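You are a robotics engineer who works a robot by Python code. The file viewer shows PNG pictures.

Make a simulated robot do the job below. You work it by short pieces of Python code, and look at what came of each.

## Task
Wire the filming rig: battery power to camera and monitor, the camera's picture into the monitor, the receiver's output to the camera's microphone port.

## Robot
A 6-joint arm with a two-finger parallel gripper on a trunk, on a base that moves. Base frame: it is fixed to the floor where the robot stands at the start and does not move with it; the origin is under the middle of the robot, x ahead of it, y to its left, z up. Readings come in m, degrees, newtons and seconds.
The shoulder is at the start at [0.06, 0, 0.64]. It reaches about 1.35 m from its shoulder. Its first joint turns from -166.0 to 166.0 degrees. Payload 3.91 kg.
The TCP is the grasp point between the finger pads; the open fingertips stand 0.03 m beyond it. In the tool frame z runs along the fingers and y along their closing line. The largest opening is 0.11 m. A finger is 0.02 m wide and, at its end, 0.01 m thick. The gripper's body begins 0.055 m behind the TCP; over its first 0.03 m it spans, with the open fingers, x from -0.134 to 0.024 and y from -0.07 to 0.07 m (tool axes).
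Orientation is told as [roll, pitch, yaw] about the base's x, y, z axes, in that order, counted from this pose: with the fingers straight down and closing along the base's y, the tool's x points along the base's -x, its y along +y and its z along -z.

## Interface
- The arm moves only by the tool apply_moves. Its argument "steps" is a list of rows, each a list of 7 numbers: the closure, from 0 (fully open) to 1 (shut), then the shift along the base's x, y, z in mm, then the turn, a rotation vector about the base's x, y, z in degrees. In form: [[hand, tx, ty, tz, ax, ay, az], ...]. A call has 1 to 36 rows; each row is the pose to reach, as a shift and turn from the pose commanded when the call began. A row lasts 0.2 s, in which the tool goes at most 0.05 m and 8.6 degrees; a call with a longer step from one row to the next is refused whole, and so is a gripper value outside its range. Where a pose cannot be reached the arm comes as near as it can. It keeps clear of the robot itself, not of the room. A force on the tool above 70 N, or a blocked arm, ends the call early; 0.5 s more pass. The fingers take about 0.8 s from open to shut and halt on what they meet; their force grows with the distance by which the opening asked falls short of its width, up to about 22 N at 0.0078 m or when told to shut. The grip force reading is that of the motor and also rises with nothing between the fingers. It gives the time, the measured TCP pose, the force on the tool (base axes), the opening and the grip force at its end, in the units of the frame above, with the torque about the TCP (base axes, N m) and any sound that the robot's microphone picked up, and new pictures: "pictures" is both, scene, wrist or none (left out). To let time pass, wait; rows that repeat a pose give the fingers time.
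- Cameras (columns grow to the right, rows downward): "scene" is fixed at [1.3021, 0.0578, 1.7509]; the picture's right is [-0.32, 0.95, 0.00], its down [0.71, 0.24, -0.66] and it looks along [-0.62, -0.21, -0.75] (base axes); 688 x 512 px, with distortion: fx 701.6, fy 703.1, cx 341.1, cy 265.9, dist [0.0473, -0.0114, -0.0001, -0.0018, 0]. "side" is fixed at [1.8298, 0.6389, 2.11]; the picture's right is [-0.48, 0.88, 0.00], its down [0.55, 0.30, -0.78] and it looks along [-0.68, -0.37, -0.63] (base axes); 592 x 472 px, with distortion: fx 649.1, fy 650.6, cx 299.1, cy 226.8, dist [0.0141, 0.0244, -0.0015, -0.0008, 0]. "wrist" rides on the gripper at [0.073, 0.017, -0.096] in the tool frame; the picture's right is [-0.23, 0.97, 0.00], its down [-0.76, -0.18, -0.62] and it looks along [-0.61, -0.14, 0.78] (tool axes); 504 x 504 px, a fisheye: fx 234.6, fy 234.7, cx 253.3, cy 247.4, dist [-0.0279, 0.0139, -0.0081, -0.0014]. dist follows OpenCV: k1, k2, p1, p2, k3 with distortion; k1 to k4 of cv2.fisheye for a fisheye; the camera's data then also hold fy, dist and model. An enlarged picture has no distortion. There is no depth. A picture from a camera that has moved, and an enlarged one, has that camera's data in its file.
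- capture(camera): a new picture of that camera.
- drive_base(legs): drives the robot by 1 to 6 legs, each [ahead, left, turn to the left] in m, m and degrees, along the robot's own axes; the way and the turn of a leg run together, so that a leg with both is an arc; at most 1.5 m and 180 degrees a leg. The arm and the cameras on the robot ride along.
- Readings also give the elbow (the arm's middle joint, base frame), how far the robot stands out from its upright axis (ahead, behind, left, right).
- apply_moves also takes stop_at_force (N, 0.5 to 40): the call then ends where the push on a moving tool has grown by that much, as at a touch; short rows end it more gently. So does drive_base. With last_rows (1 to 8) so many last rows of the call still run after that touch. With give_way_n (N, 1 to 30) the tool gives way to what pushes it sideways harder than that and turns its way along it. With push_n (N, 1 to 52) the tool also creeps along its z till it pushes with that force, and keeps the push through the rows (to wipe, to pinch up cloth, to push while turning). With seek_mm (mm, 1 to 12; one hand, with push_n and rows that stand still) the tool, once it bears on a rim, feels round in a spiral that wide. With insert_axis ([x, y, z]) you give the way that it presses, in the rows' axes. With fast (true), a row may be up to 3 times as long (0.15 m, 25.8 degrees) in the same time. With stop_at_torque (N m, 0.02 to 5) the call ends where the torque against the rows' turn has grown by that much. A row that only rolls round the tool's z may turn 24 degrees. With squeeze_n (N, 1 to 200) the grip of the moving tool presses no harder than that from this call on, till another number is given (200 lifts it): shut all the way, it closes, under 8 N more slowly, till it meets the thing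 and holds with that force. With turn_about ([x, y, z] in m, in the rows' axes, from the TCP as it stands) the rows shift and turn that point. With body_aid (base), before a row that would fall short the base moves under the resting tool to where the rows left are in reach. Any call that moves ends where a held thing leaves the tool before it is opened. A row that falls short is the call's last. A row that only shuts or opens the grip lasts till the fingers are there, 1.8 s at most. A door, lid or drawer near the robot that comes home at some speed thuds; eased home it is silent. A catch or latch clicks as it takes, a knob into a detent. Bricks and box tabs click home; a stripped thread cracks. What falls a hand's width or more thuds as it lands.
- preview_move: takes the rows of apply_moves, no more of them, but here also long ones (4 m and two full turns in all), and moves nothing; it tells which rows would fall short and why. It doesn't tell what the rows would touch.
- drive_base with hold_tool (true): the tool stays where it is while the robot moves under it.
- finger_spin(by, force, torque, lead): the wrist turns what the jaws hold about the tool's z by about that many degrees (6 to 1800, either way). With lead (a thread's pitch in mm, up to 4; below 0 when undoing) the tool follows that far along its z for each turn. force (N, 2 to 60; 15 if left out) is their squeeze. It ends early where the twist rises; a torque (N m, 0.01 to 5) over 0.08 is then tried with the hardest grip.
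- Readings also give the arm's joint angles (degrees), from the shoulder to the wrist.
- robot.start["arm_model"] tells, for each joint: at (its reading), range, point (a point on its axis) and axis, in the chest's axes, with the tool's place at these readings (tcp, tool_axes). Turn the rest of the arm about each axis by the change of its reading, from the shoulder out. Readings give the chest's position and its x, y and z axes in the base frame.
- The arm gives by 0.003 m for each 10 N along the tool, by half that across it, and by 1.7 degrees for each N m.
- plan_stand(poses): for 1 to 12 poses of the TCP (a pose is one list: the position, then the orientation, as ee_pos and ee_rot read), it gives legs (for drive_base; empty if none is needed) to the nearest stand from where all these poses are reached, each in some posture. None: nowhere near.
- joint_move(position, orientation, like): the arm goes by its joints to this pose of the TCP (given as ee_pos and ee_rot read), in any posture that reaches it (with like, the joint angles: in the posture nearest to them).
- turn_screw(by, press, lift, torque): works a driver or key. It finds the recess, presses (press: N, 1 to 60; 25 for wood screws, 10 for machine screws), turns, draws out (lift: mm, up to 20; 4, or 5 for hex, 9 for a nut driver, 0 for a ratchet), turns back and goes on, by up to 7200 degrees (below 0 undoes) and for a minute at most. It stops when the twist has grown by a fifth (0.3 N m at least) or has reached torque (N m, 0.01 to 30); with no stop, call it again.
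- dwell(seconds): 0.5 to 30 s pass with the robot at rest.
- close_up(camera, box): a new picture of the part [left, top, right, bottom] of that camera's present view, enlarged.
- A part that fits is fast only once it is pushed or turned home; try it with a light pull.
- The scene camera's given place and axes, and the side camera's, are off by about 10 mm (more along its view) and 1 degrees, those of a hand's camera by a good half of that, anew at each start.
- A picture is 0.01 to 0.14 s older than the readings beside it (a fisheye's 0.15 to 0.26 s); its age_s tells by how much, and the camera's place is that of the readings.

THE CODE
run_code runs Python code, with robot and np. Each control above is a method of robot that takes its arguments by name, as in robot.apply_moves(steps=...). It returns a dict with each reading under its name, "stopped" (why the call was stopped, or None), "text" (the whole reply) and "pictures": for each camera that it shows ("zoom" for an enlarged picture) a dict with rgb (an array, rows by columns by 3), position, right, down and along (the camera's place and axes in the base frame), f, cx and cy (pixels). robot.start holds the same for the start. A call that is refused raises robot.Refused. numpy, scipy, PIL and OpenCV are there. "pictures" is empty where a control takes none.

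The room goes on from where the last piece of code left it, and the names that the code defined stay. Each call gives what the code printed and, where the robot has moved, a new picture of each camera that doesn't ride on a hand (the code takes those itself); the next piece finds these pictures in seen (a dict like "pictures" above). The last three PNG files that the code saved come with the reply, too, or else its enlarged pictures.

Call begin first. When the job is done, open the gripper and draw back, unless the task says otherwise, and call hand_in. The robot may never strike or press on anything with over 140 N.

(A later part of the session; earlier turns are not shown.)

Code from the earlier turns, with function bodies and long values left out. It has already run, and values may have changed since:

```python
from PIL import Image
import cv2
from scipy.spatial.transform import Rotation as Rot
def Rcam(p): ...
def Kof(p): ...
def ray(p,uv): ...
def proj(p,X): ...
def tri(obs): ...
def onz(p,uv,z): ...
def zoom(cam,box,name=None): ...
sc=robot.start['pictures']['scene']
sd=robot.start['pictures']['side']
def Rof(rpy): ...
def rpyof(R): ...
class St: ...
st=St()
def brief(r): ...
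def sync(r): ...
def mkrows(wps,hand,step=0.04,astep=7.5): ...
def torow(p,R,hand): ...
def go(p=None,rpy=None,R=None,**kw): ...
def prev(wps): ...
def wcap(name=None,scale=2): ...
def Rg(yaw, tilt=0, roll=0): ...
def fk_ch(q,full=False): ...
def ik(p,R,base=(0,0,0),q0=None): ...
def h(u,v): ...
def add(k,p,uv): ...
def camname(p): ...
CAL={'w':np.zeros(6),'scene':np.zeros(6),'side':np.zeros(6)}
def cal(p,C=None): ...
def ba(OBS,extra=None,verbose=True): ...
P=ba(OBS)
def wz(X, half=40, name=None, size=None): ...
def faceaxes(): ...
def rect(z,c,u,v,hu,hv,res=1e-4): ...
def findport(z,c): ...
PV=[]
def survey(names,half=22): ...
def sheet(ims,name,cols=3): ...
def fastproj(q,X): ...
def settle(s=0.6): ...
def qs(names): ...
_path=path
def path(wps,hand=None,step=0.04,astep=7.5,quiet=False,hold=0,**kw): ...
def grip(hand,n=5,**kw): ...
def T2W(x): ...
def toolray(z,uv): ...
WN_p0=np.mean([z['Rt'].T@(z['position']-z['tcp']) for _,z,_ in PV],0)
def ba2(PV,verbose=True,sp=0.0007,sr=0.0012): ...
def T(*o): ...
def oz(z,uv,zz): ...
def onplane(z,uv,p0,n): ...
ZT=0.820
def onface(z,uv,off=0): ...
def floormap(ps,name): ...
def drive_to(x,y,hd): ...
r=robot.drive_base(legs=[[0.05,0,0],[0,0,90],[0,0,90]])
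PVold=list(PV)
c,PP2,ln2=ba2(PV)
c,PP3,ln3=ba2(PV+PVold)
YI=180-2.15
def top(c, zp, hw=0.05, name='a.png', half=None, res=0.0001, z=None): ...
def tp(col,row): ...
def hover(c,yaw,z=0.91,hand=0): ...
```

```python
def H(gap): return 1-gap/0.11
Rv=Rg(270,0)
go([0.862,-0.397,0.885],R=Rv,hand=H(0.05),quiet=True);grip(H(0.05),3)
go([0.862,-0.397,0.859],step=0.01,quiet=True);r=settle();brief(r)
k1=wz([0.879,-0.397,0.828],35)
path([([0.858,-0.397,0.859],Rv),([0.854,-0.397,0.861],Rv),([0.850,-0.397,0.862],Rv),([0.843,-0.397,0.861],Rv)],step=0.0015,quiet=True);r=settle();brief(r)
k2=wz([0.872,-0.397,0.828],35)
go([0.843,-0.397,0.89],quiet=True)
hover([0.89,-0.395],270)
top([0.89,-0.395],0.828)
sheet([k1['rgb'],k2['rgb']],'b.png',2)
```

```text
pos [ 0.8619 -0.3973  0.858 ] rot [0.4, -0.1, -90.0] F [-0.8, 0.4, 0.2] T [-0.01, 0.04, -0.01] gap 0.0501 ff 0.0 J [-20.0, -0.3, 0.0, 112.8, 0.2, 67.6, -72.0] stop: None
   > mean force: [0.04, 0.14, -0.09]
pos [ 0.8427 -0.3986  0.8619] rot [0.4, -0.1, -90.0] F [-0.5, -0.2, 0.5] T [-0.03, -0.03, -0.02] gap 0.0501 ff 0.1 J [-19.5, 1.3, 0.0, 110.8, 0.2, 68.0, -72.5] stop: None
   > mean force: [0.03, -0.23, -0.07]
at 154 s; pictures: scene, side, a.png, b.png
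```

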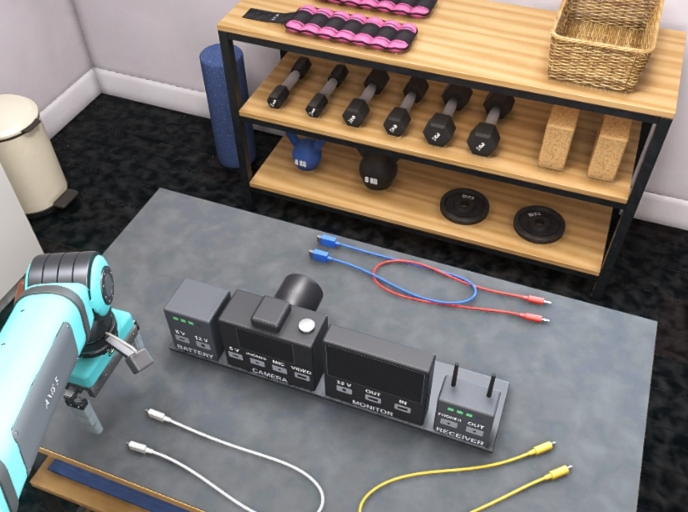

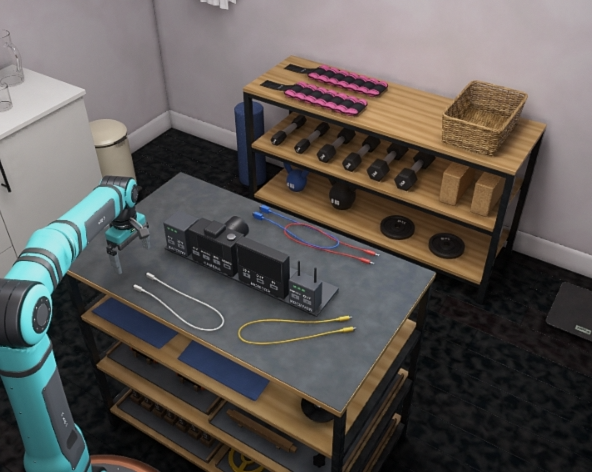

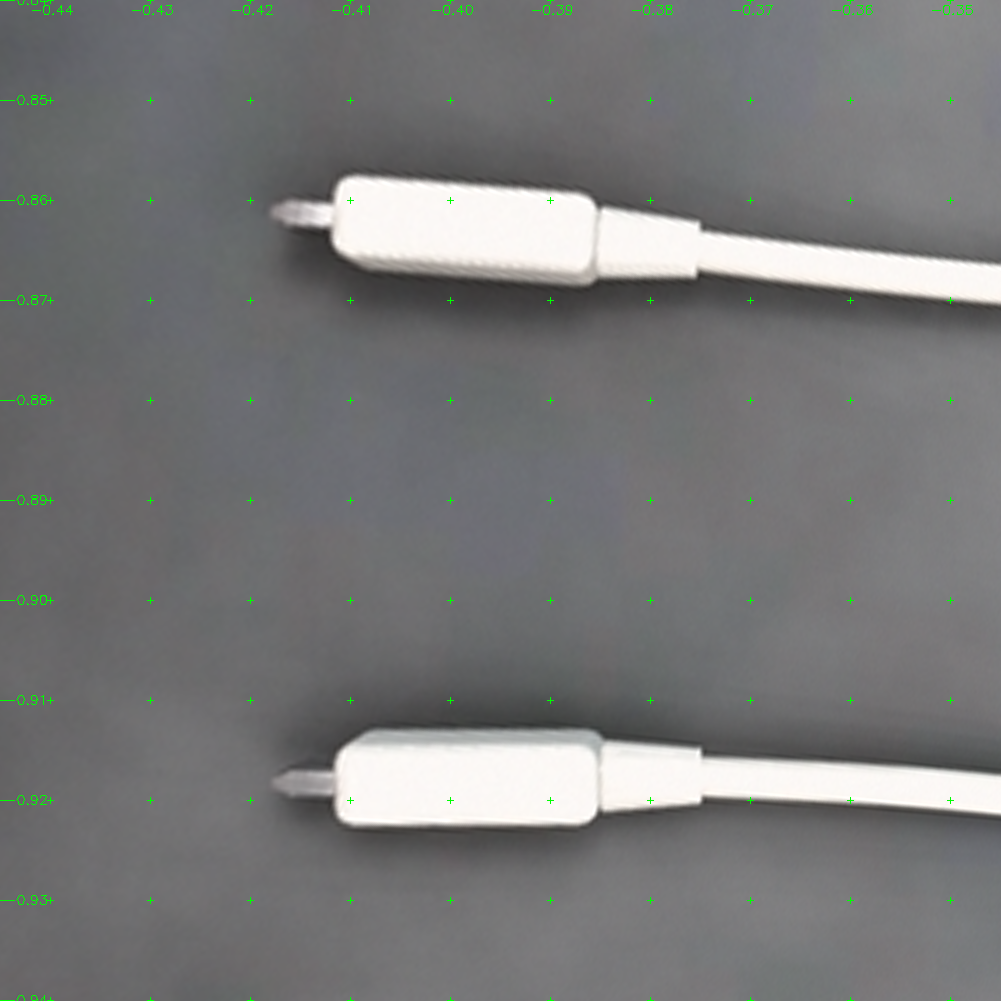

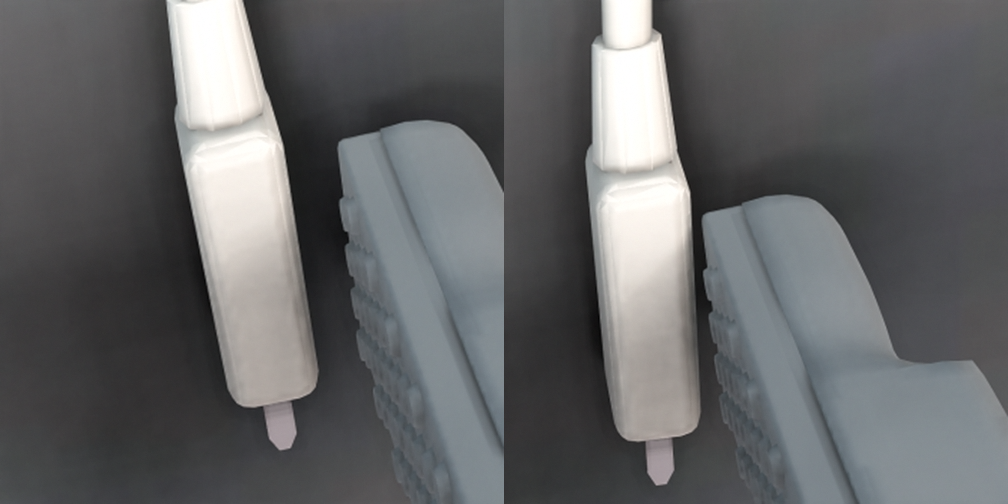

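```python
def about(pt_tool,X,R): return np.array(X,float)-R@np.array(pt_tool,float)   # TCP so that the tool point lies at X
def arc(pt_tool,X1,R1,n=None):
    X0=st.p+st.R@np.array(pt_tool);Ra=st.R;rv=Rot.from_matrix(R1@Ra.T).as_rotvec()
    n=n or max(1,int(np.degrees(np.linalg.norm(rv))/6)+1,int(np.linalg.norm(np.array(X1)-X0)/0.02)+1);out=[]
    for i in range(1,n+1):
        R=Rot.from_rotvec(rv*i/n).as_matrix()@Ra;out.append((about(pt_tool,X0+(np.array(X1)-X0)*i/n,R),R))
    return out
go([0.8625,-0.398,0.885],R=Rg(265,0),hand=H(0.025),quiet=True);grip(H(0.025),3)
go([0.8625,-0.398,0.857],step=0.01,quiet=True)
r=grip(1.0,6,squeeze_n=12);brief(r)
go([0.8625,-0.398,0.875],step=0.01,quiet=True)
go([0.87,-0.52,0.875],R=Rg(270,0),step=0.02,quiet=True);settle()
k1=wz(T2W([0,0,0.03]),60)
print(Rg(270,0,50)[:,2])
prev(arc([0,0,0.03],[0.87,-0.52,0.845],Rg(270,0,50)))
Image.fromarray(k1['rgb']).save('a.png')
```

```text
pos [ 0.8614 -0.3985  0.8573] rot [0.2, 0.0, -95.2] F [-0.6, -0.6, 0.4] T [-0.01, 0.02, -0.01] gap 0.0072 ff 18.0 J [-20.1, -0.2, 0.0, 112.8, 0.2, 67.4, -66.7] stop: None
   > mean force: [0.0, -0.19, 0.21]
   > joints allow a turn about the tool's z of: [240.0, -100.0]
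[ 0.766  -0.     -0.6428]
every row is in reach
at 162 s; pictures: scene, side, a.png
```

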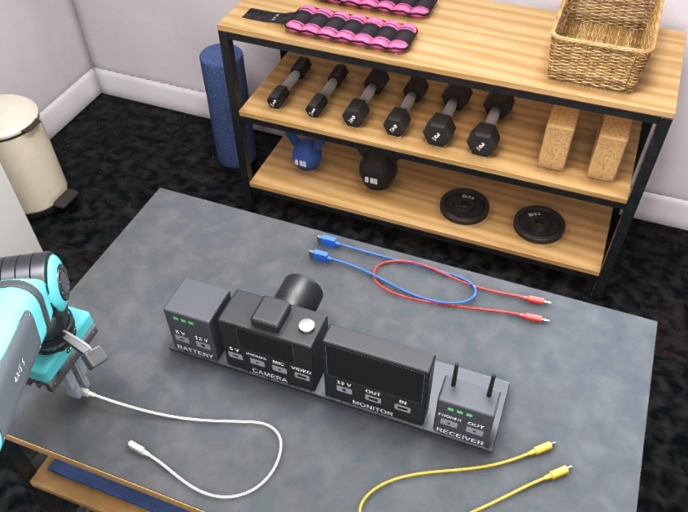

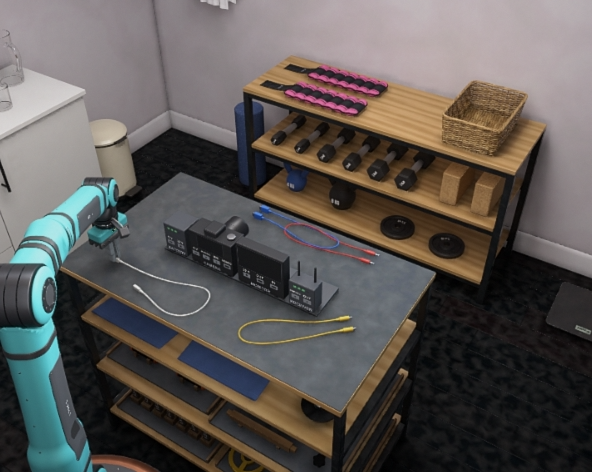

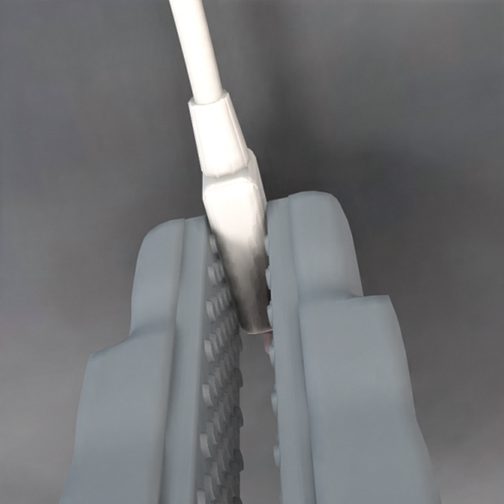

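```python
go([0.89,-0.55,0.875],step=0.02,quiet=True)
path(arc([0,0,0.03],[0.89,-0.55,0.845],Rg(270,0,50)),quiet=True)
r=path(arc([0,0,0.03],[0.89,-0.55,0.8340],Rg(270,0,50)),step=0.003,stop_at_force=4);settle()
k1=wz(T2W([0,0,0.03]),60)
uv=proj(cal(sd),T2W([0,0,0]))[0];zoom('side',[uv[0]-60,uv[1]-70,uv[0]+90,uv[1]+50],'b.png')
Image.fromarray(k1['rgb']).save('a.png')
```

```text
pos [ 0.8666 -0.5514  0.8545] rot [50.2, -0.1, -89.9] F [0.1, -0.1, 0.4] T [0.01, 0.01, -0.04] gap 0.0072 ff 18.2 J [-27.4, 20.3, 0.0, 94.9, 20.8, 110.6, -65.5] stop: None
   > joints allow a turn about the tool's z of: [210.0, -80.0]
at 167 s; pictures: scene, side, b.png, a.png
```

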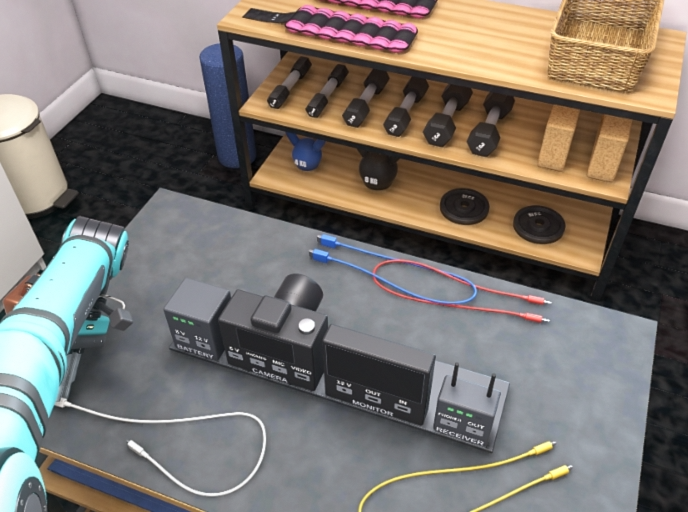

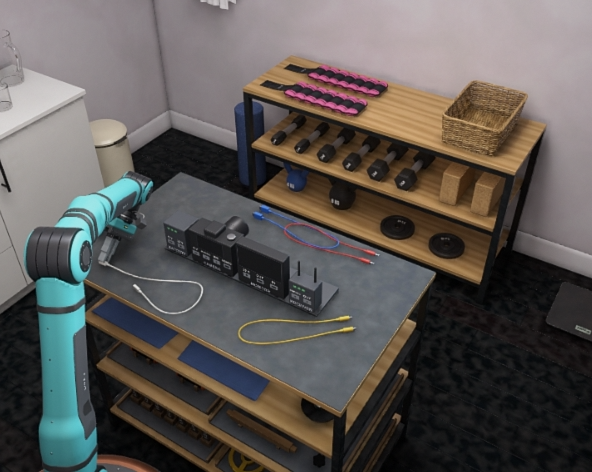

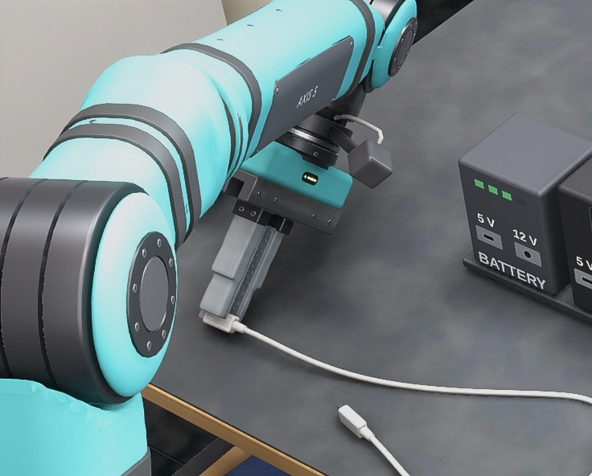

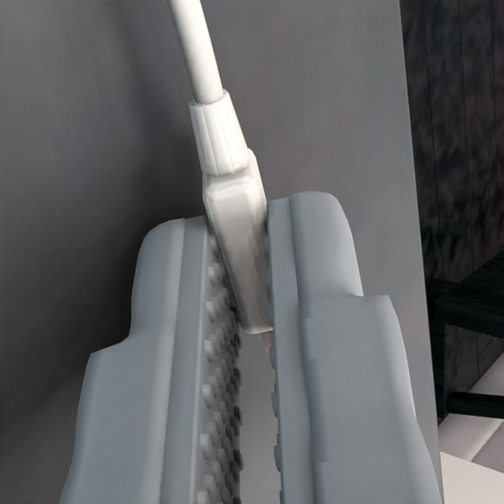

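```python
grip(H(0.013),4);settle()
k1=wz(T2W([0,0,0.03]),60)
go(st.p+[-0.02,0,0.003],step=0.003,quiet=True);settle()
k2=wz(T2W([0,0,0.045]),60)
sheet([k1['rgb'],k2['rgb']],'b.png',2)
path(arc([0,0,0.03],[0.87,-0.56,0.88],Rg(270,0,0)),quiet=True)
hover([0.89,-0.545],270)
top([0.89,-0.545],0.828)
```

```text
at 175 s; pictures: scene, side, b.png, a.png
```

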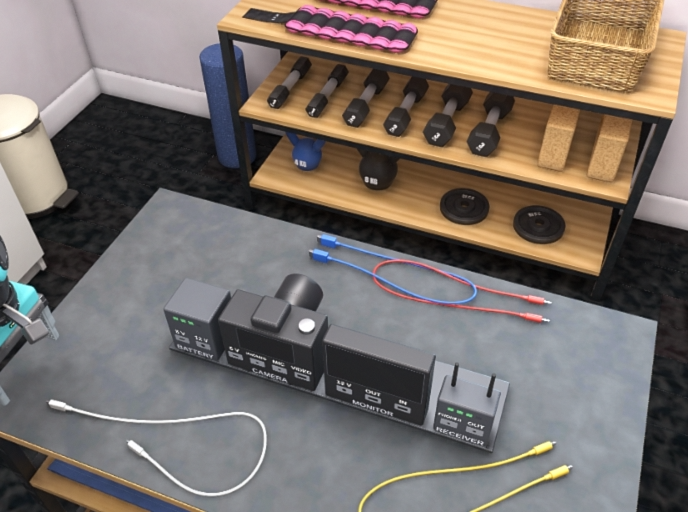

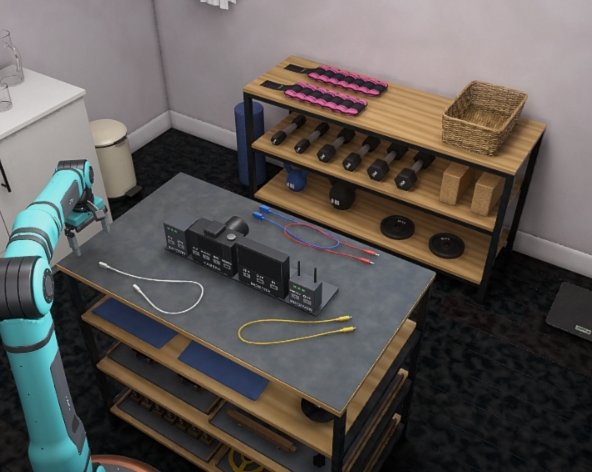

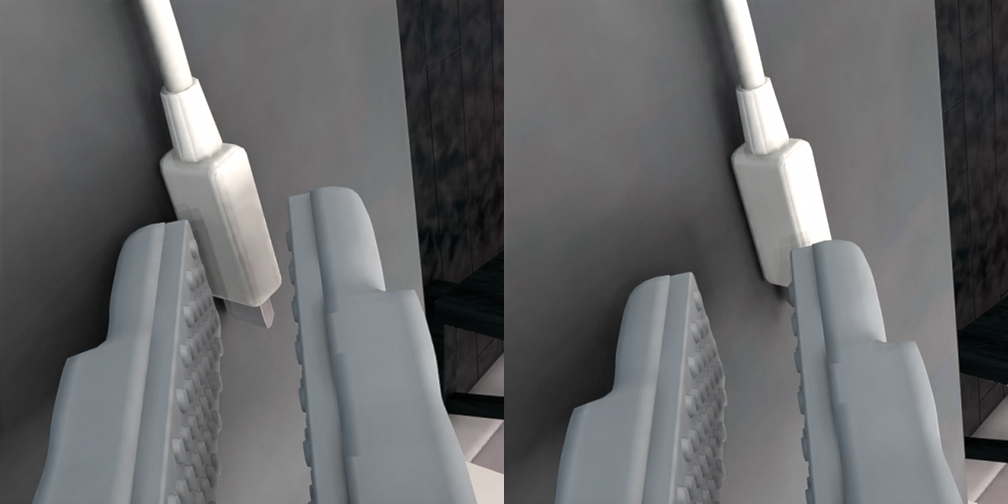

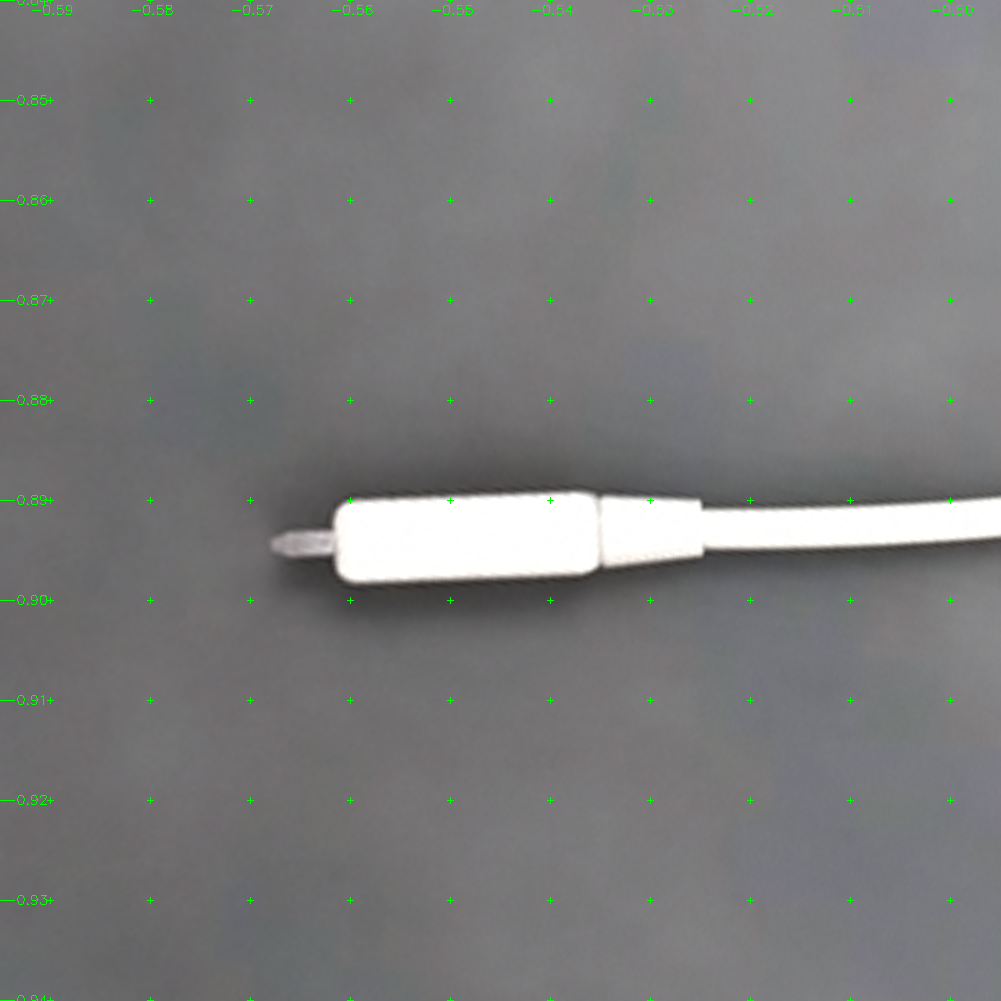

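```python
def szoom(X,half=30,cam='scene',name=None):
    c0=sc if cam=='scene' else sd; W,Hh=(688,512) if cam=='scene' else (592,472)
    uv=proj(cal(c0),X)[0];hv=half*Hh/W
    uv=np.clip(uv,[half,hv],[W-half,Hh-hv]); return zoom(cam,[uv[0]-half,uv[1]-hv,uv[0]+half,uv[1]+hv],name)
go([0.8938,-0.548,0.885],R=Rg(272,0),hand=H(0.025),quiet=True);grip(H(0.025),3)
go([0.8938,-0.548,0.856],step=0.01,quiet=True)
r=grip(1.0,6,squeeze_n=200);brief(r)
go([0.8938,-0.548,0.88],step=0.01,quiet=True)
go([0.88,-0.52,0.96],R=Rg(270,0),step=0.02,quiet=True)
w=arc([0,0,0.03],[0.88,-0.52,0.96],Rg(270,0,-120));prev(w)
for rr in(-30,-60,-90,-120): print(ik(about([0,0,.03],[0.88,-0.52,0.96],Rg(270,0,rr)),Rg(270,0,rr),st.last['robot x, y, heading']))
szoom([0.92,-0.39,0.826],45,name='a.png')
```

```text
pos [ 0.893  -0.5501  0.856 ] rot [0.1, 0.0, -88.0] F [0.3, -0.6, 0.6] T [0.0, 0.04, 0.0] gap 0.007 ff 22.2 J [-34.8, 3.2, 0.0, 109.1, 0.1, 67.6, -59.1] stop: None
   > mean force: [-0.18, 0.23, -0.01]
   > joints allow a turn about the tool's z of: [230.0, -110.0]
every row is in reach
(array([-38.8,  -8.8, 111. , -21.4,  55.1, -44.3]), 0.0)
(array([-45.7, -13.6, 124.3, -67.4,  40.4,  -3. ]), 0.0)
(array([ -48.7,  -10.8,  135.3,   62.2,  -55.6, -136.9]), 0.0)
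(array([ -45.7,    0.1,  140.1,   36.9,  -89. , -116.3]), 0.0)
at 184 s; pictures: scene, side, a.png
```

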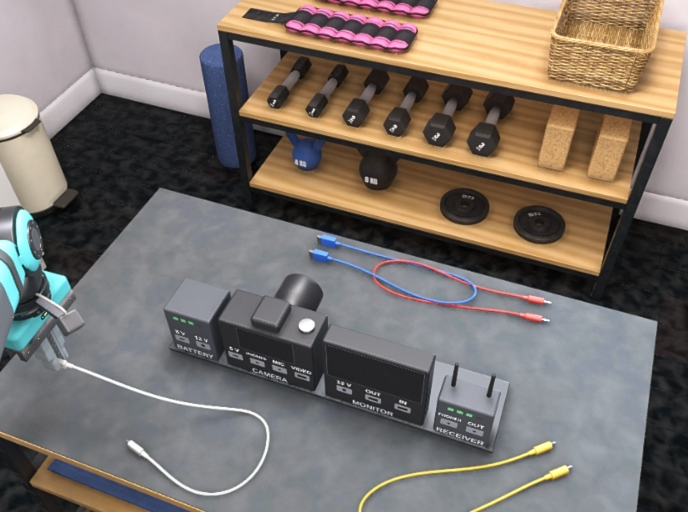

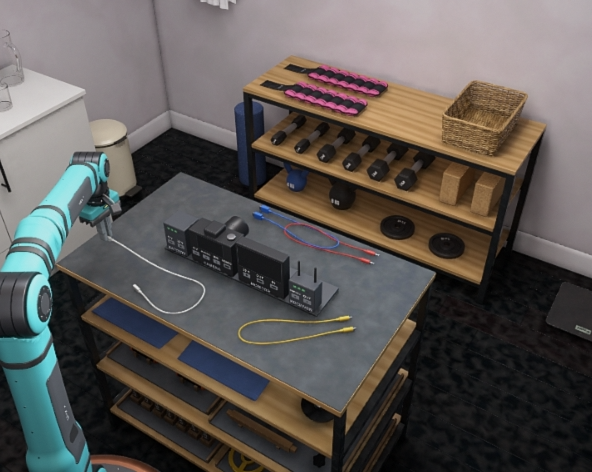

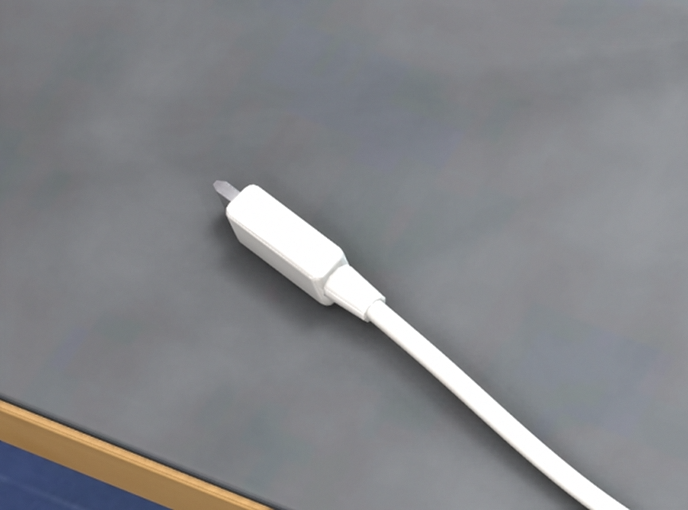

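```python
ims=[]
for rr in(-60,-90,-115):
    path(arc([0,0,0.03],[0.88,-0.52,0.96],Rg(270,0,rr)),quiet=True);r=settle();print(r['joint angles'],r['force'])
    ims.append(szoom([0.92,-0.39,0.826],40,'side')['rgb'])
sheet(ims,'a.png')
```

```text
[-45.2, -13.4, 0.0, 123.9, -67.4, 40.1, -3.0] [-0.1, 0.6, -0.7]
[-48.1, -10.7, 0.0, 134.9, -118.3, 55.0, 43.3] [0.2, 0.4, 0.1]
[-46.0, -2.1, 0.0, 139.5, -140.9, 82.4, 62.0] [0.7, -0.1, 0.0]
at 192 s; pictures: scene, side, a.png
```

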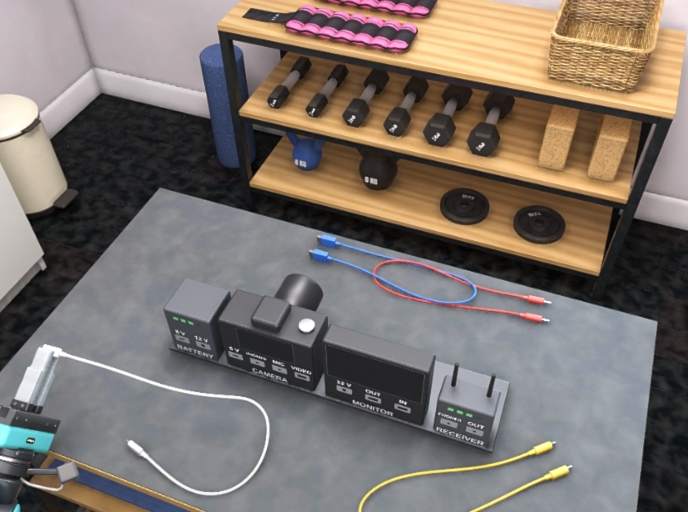

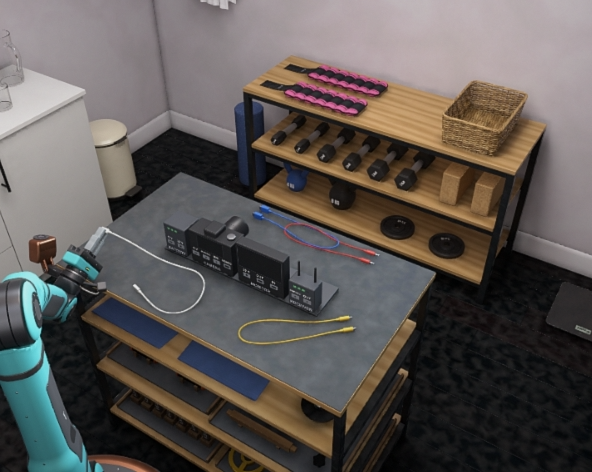

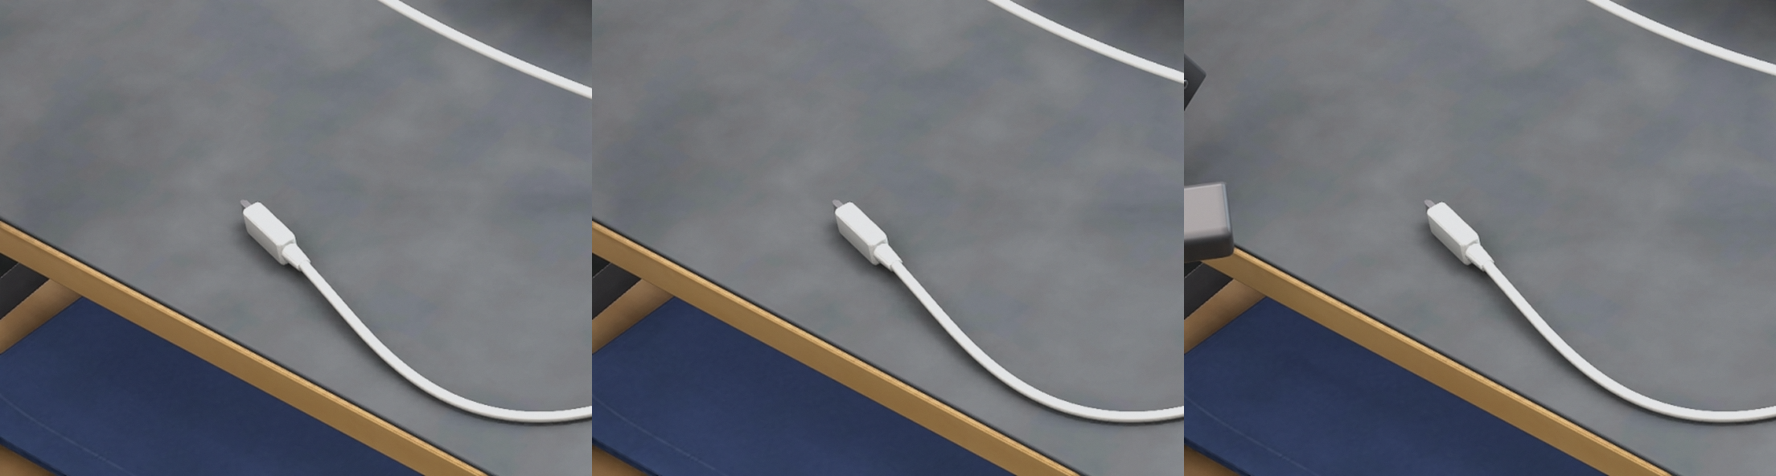

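```python
path(arc([0,0,0.03],[0.88,-0.52,0.96],Rg(270,0,0)),quiet=True)
go([0.865,-0.49,0.875],R=Rg(270,0),step=0.02,quiet=True)
go([0.865,-0.49,0.8565],step=0.005,quiet=True)
grip(H(0.025),4)
go([0.865,-0.49,0.89],quiet=True)
hover([0.865,-0.49],270)
top([0.865,-0.49],0.8335)
```

```text
at 203 s; pictures: scene, side, a.png
```

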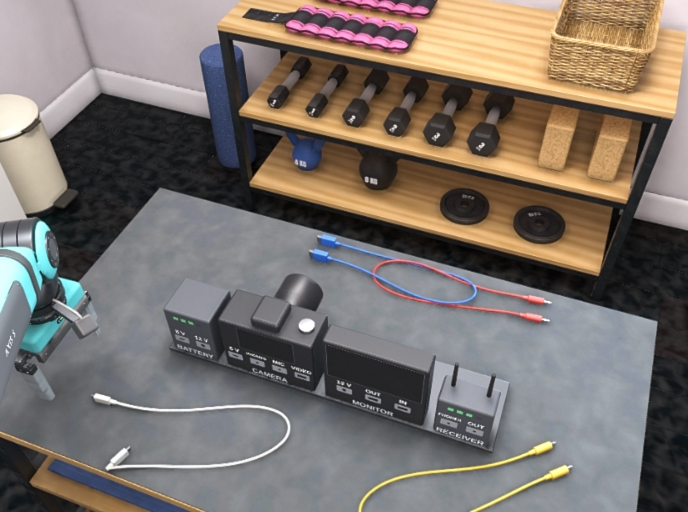

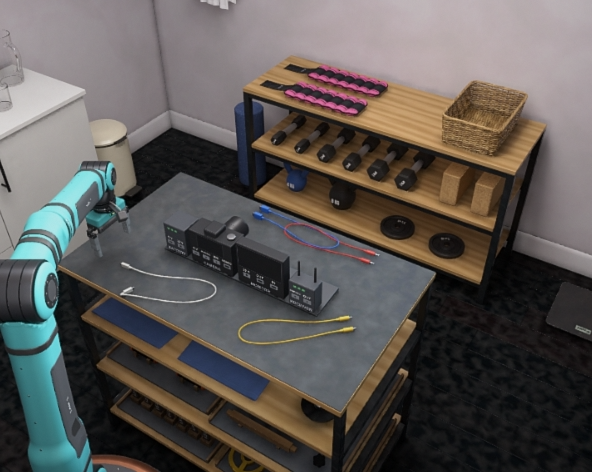

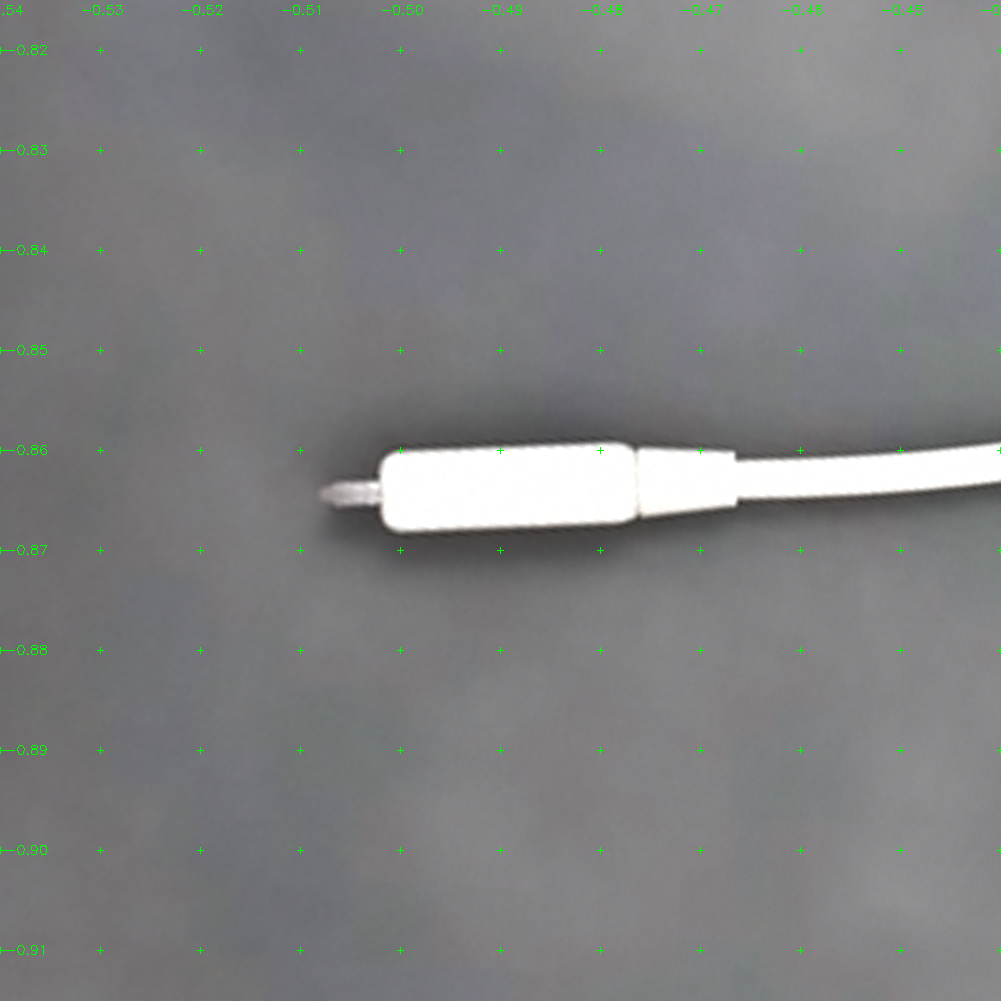

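```python
X=onz(cal(sc),(119,458),0.826);print(X)
szoom(X,40,name='b.png')
settle(2)
hover(X,270,z=0.92)
top(X,0.828)
szoom(X,40,'side',name='c.png')
```

```text
[ 0.9419 -0.4153  0.826 ]
at 207 s; pictures: scene, side, b.png, a.png, c.png
```

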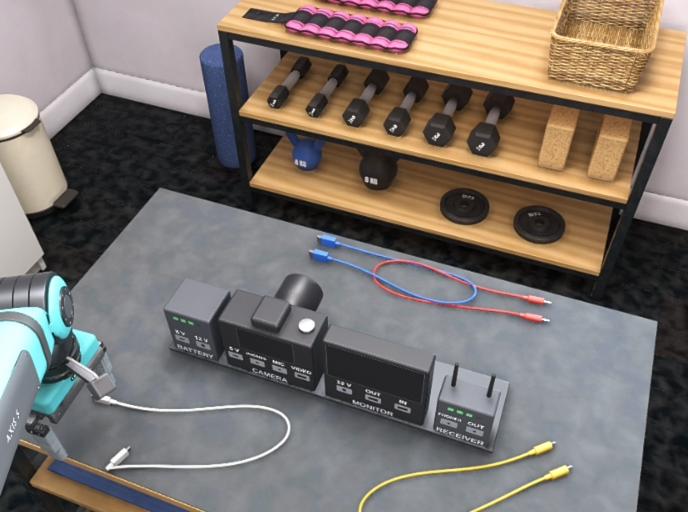

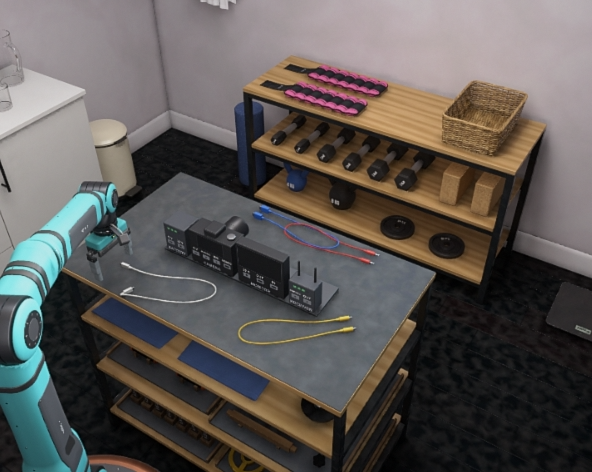

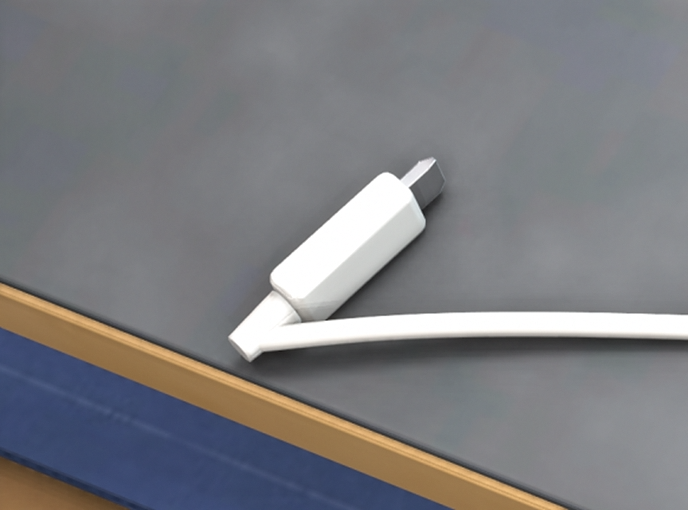

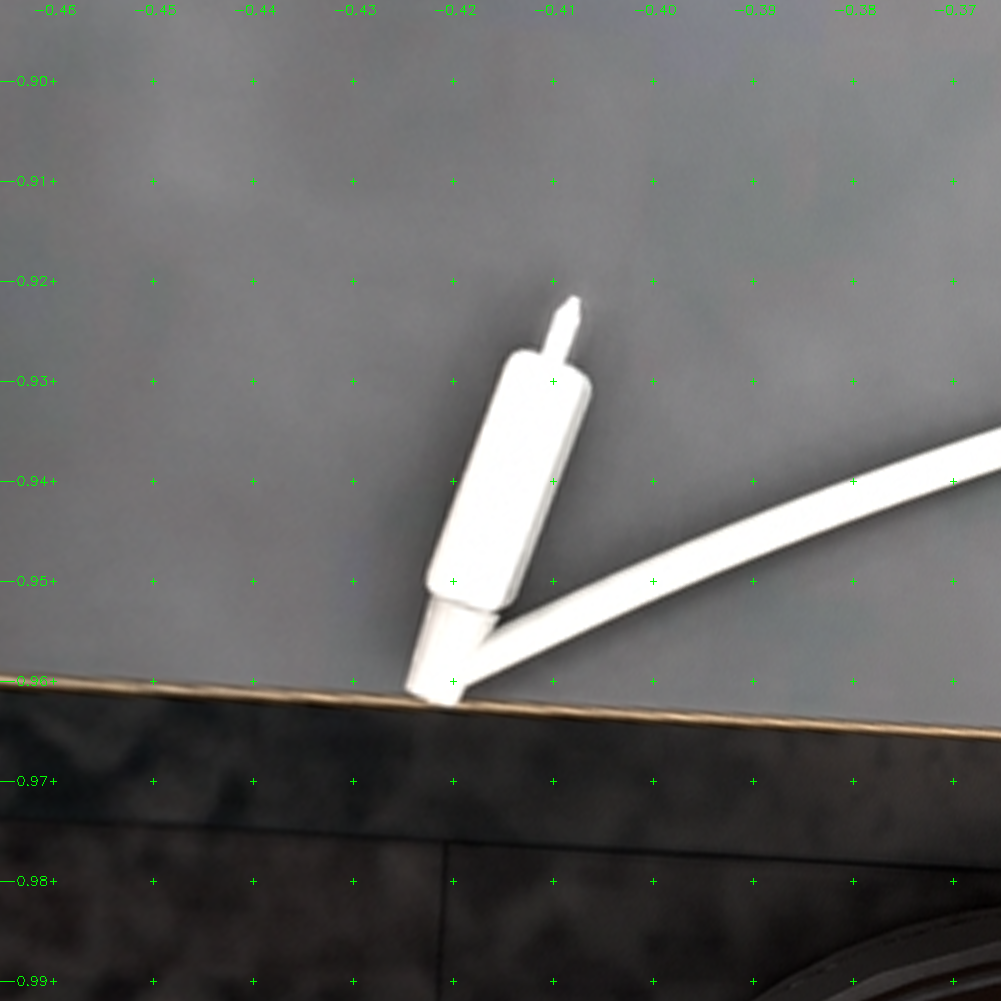

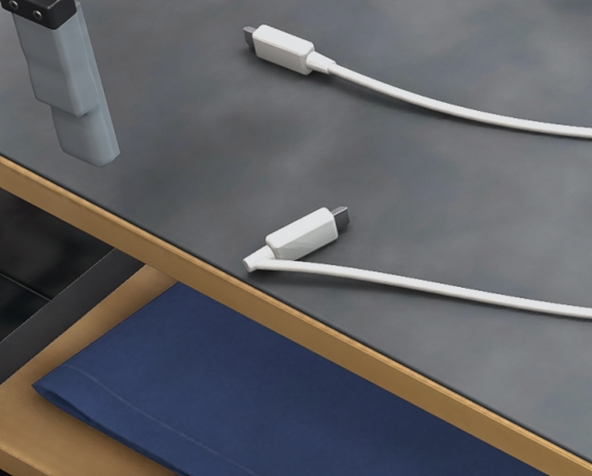

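```python
def fl(yaw):
    f=np.array([np.cos(np.radians(yaw)),np.sin(np.radians(yaw)),0]);return f,np.array([-f[1],f[0],0])
def F(r):
    return np.array(r.get('mean force',r['force']),float)
def pressroll(c,yaw,side,th,wd,press=0.001,toolyaw=None):
    # c: centre of the plug standing on edge; side=+1: top goes to the plug's left
    f,l=fl(yaw);d=l*side;R=Rg(yaw if toolyaw is None else toolyaw,0)
    p=np.array([c[0],c[1],0])-d*(th/2+0.0005)
    go(p+[0,0,ZT+0.03+wd+0.012],R=R,hand=1.0,quiet=True);grip(1.0,3,squeeze_n=5)
    r=go(p+[0,0,ZT+0.03+wd-0.004],step=0.001,stop_at_force=2,quiet=True)
    z0=st.p[2];print('touch z',z0,F(settle()))
    rr=0.0006;a,b=th-2*rr,wd-2*rr;D=np.hypot(a,b);p0=np.arctan2(a,b);w=[]
    for t in np.radians(np.arange(5,91,5)):
        w.append((p+d*(D*(np.sin(t-p0)+np.sin(p0))+2*rr*t)+[0,0,z0-press+D*np.cos(t-p0)-b],R))
    return w
w=pressroll([0.8637,-0.489],272,+1,0.008,0.013)
print(fl(272))
ims=[wz(T2W([0,0,0.035]),40)['rgb']]
for part in(w[:6],w[6:12],w[12:]):
    path(part,quiet=True);print(F(settle()));ims.append(wz(T2W([0,0,0.035]),40)['rgb'])
sheet(ims,'a.png',2)
```

```text
pos [ 0.8591 -0.4911  0.8637] rot [0.0, -0.4, -88.1] F [0.1, 0.4, 1.7] T [0.02, 0.0, 0.0] gap 0.0002 ff 17.4 J [-28.2, 3.1, 0.0, 108.6, 0.4, 68.0, -65.8] stop: stopped in row 16: the force on the tool changed by as much as was asked; the commanded pose now lies on the row's line, as far along as the tool got
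   > joints allow a turn about the tool's z of: [230.0, -100.0]
   > stopped in row 16: the force on the tool changed by as much as was asked; the commanded pose now lies on the row's line, as far along as the tool got
touch z 0.8637 [ 0.5  -0.06  1.77]
(array([ 0.0349, -0.9994,  0.    ]), array([0.9994, 0.0349, 0.    ]))
[-0.29  0.04  0.08]
[-1.57 -0.11  6.63]
!! off target [ 0.8797 -0.4884  0.8577]
pos [ 0.8806 -0.4883  0.8651] rot [-0.2, 0.1, -88.1] F [3.4, 2.0, 18.0] T [-0.1, 0.0, -0.03] gap 0.0002 ff 17.3 J [-29.0, 1.2, 0.0, 110.6, -0.1, 67.9, -64.7] stop: None
   > joints allow a turn about the tool's z of: [230.0, -100.0]
[ 4.27  0.78 17.72]
at 219 s; pictures: scene, side, a.png
```

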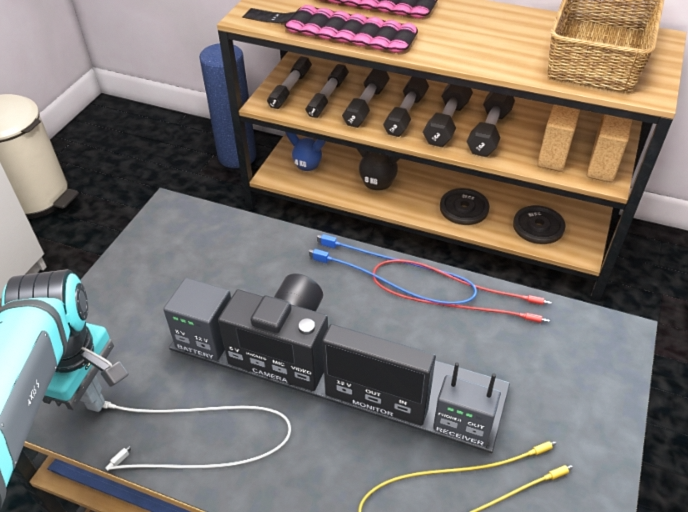

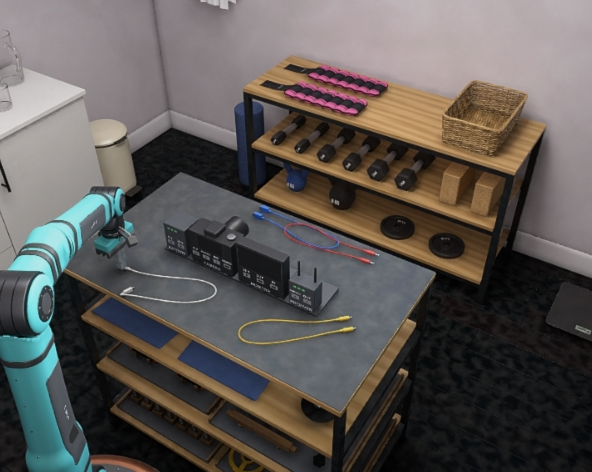

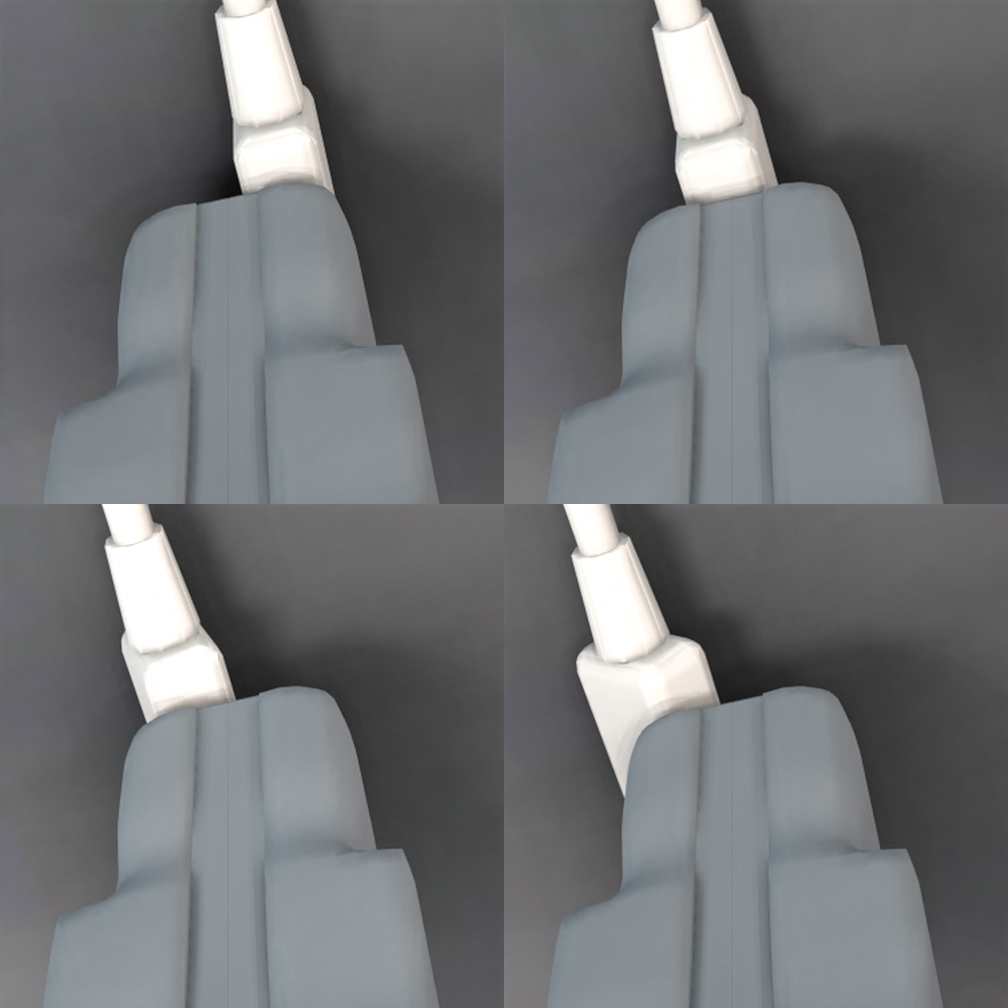

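```python
st.p,st.R=w[-1]
def path(wps,hand=None,step=0.04,astep=7.5,quiet=False,hold=0,**kw):
    r=_path(wps,hand,step,astep,quiet,hold,**kw)
    if 'short' in r['text'] or (np.linalg.norm(np.array(r['ee_pos'])-st.p)>0.006 and np.linalg.norm(r['force'])<4):
        print('!! off target',st.p); brief(r); sync(r)
    return r
p=st.p.copy();ims=[]
for dx,z in[(0.003,0.8605),(0.006,0.859),(0.009,0.8572)]:
    go([p[0]+dx,p[1],z],step=0.001,quiet=True);r=settle();print(r['ee_pos'],F(r));ims.append(wz(T2W([0,0,0.035]),40)['rgb'])
sheet(ims,'a.png',3)
```

```text
[0.8835, -0.4883, 0.8626] [5.25 2.04 9.68]
[0.8854, -0.487, 0.8584] [-0.11 -0.04  0.05]
[0.8884, -0.4881, 0.857] [-0.42 -0.17 -0.03]
at 224 s; pictures: scene, side, a.png
```

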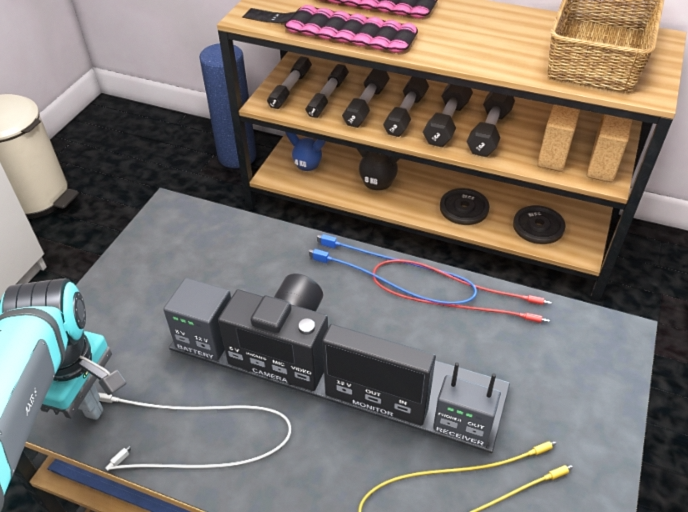

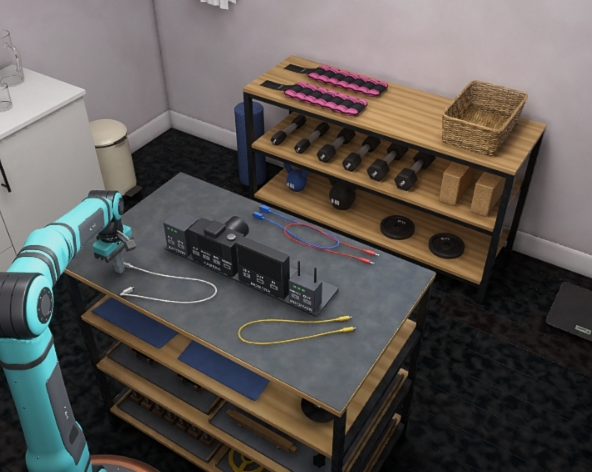

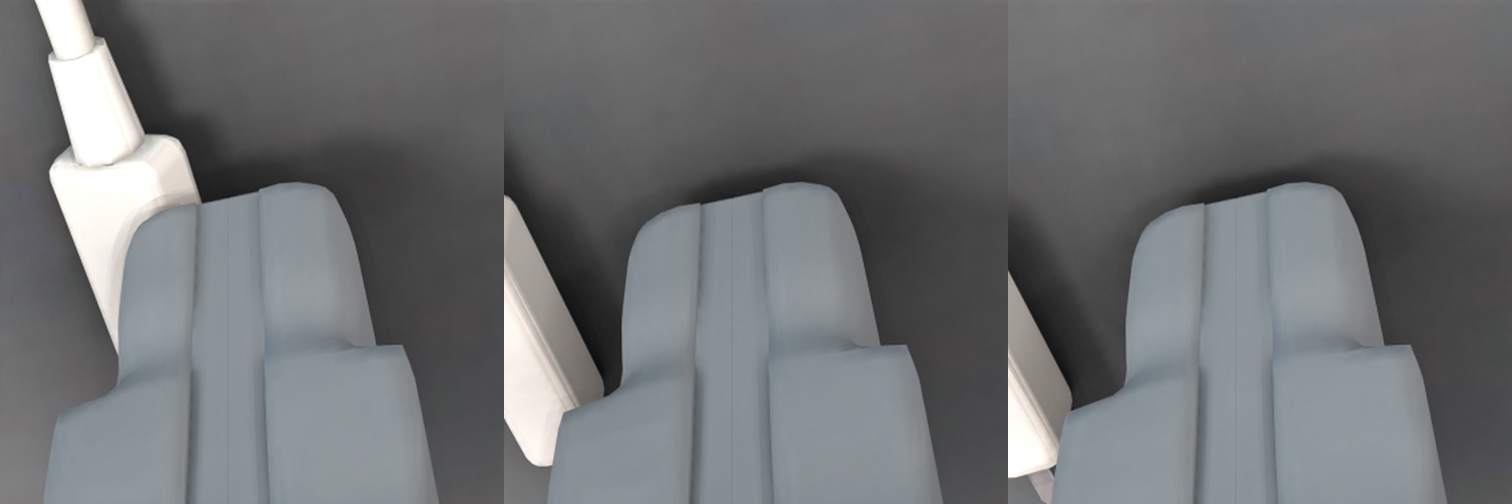

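```python
go(st.p+[0,0,0.03],quiet=True)
hover([0.865,-0.49],270)
top([0.865,-0.49],0.828)
```

```text
at 226 s; pictures: scene, side, a.png
```

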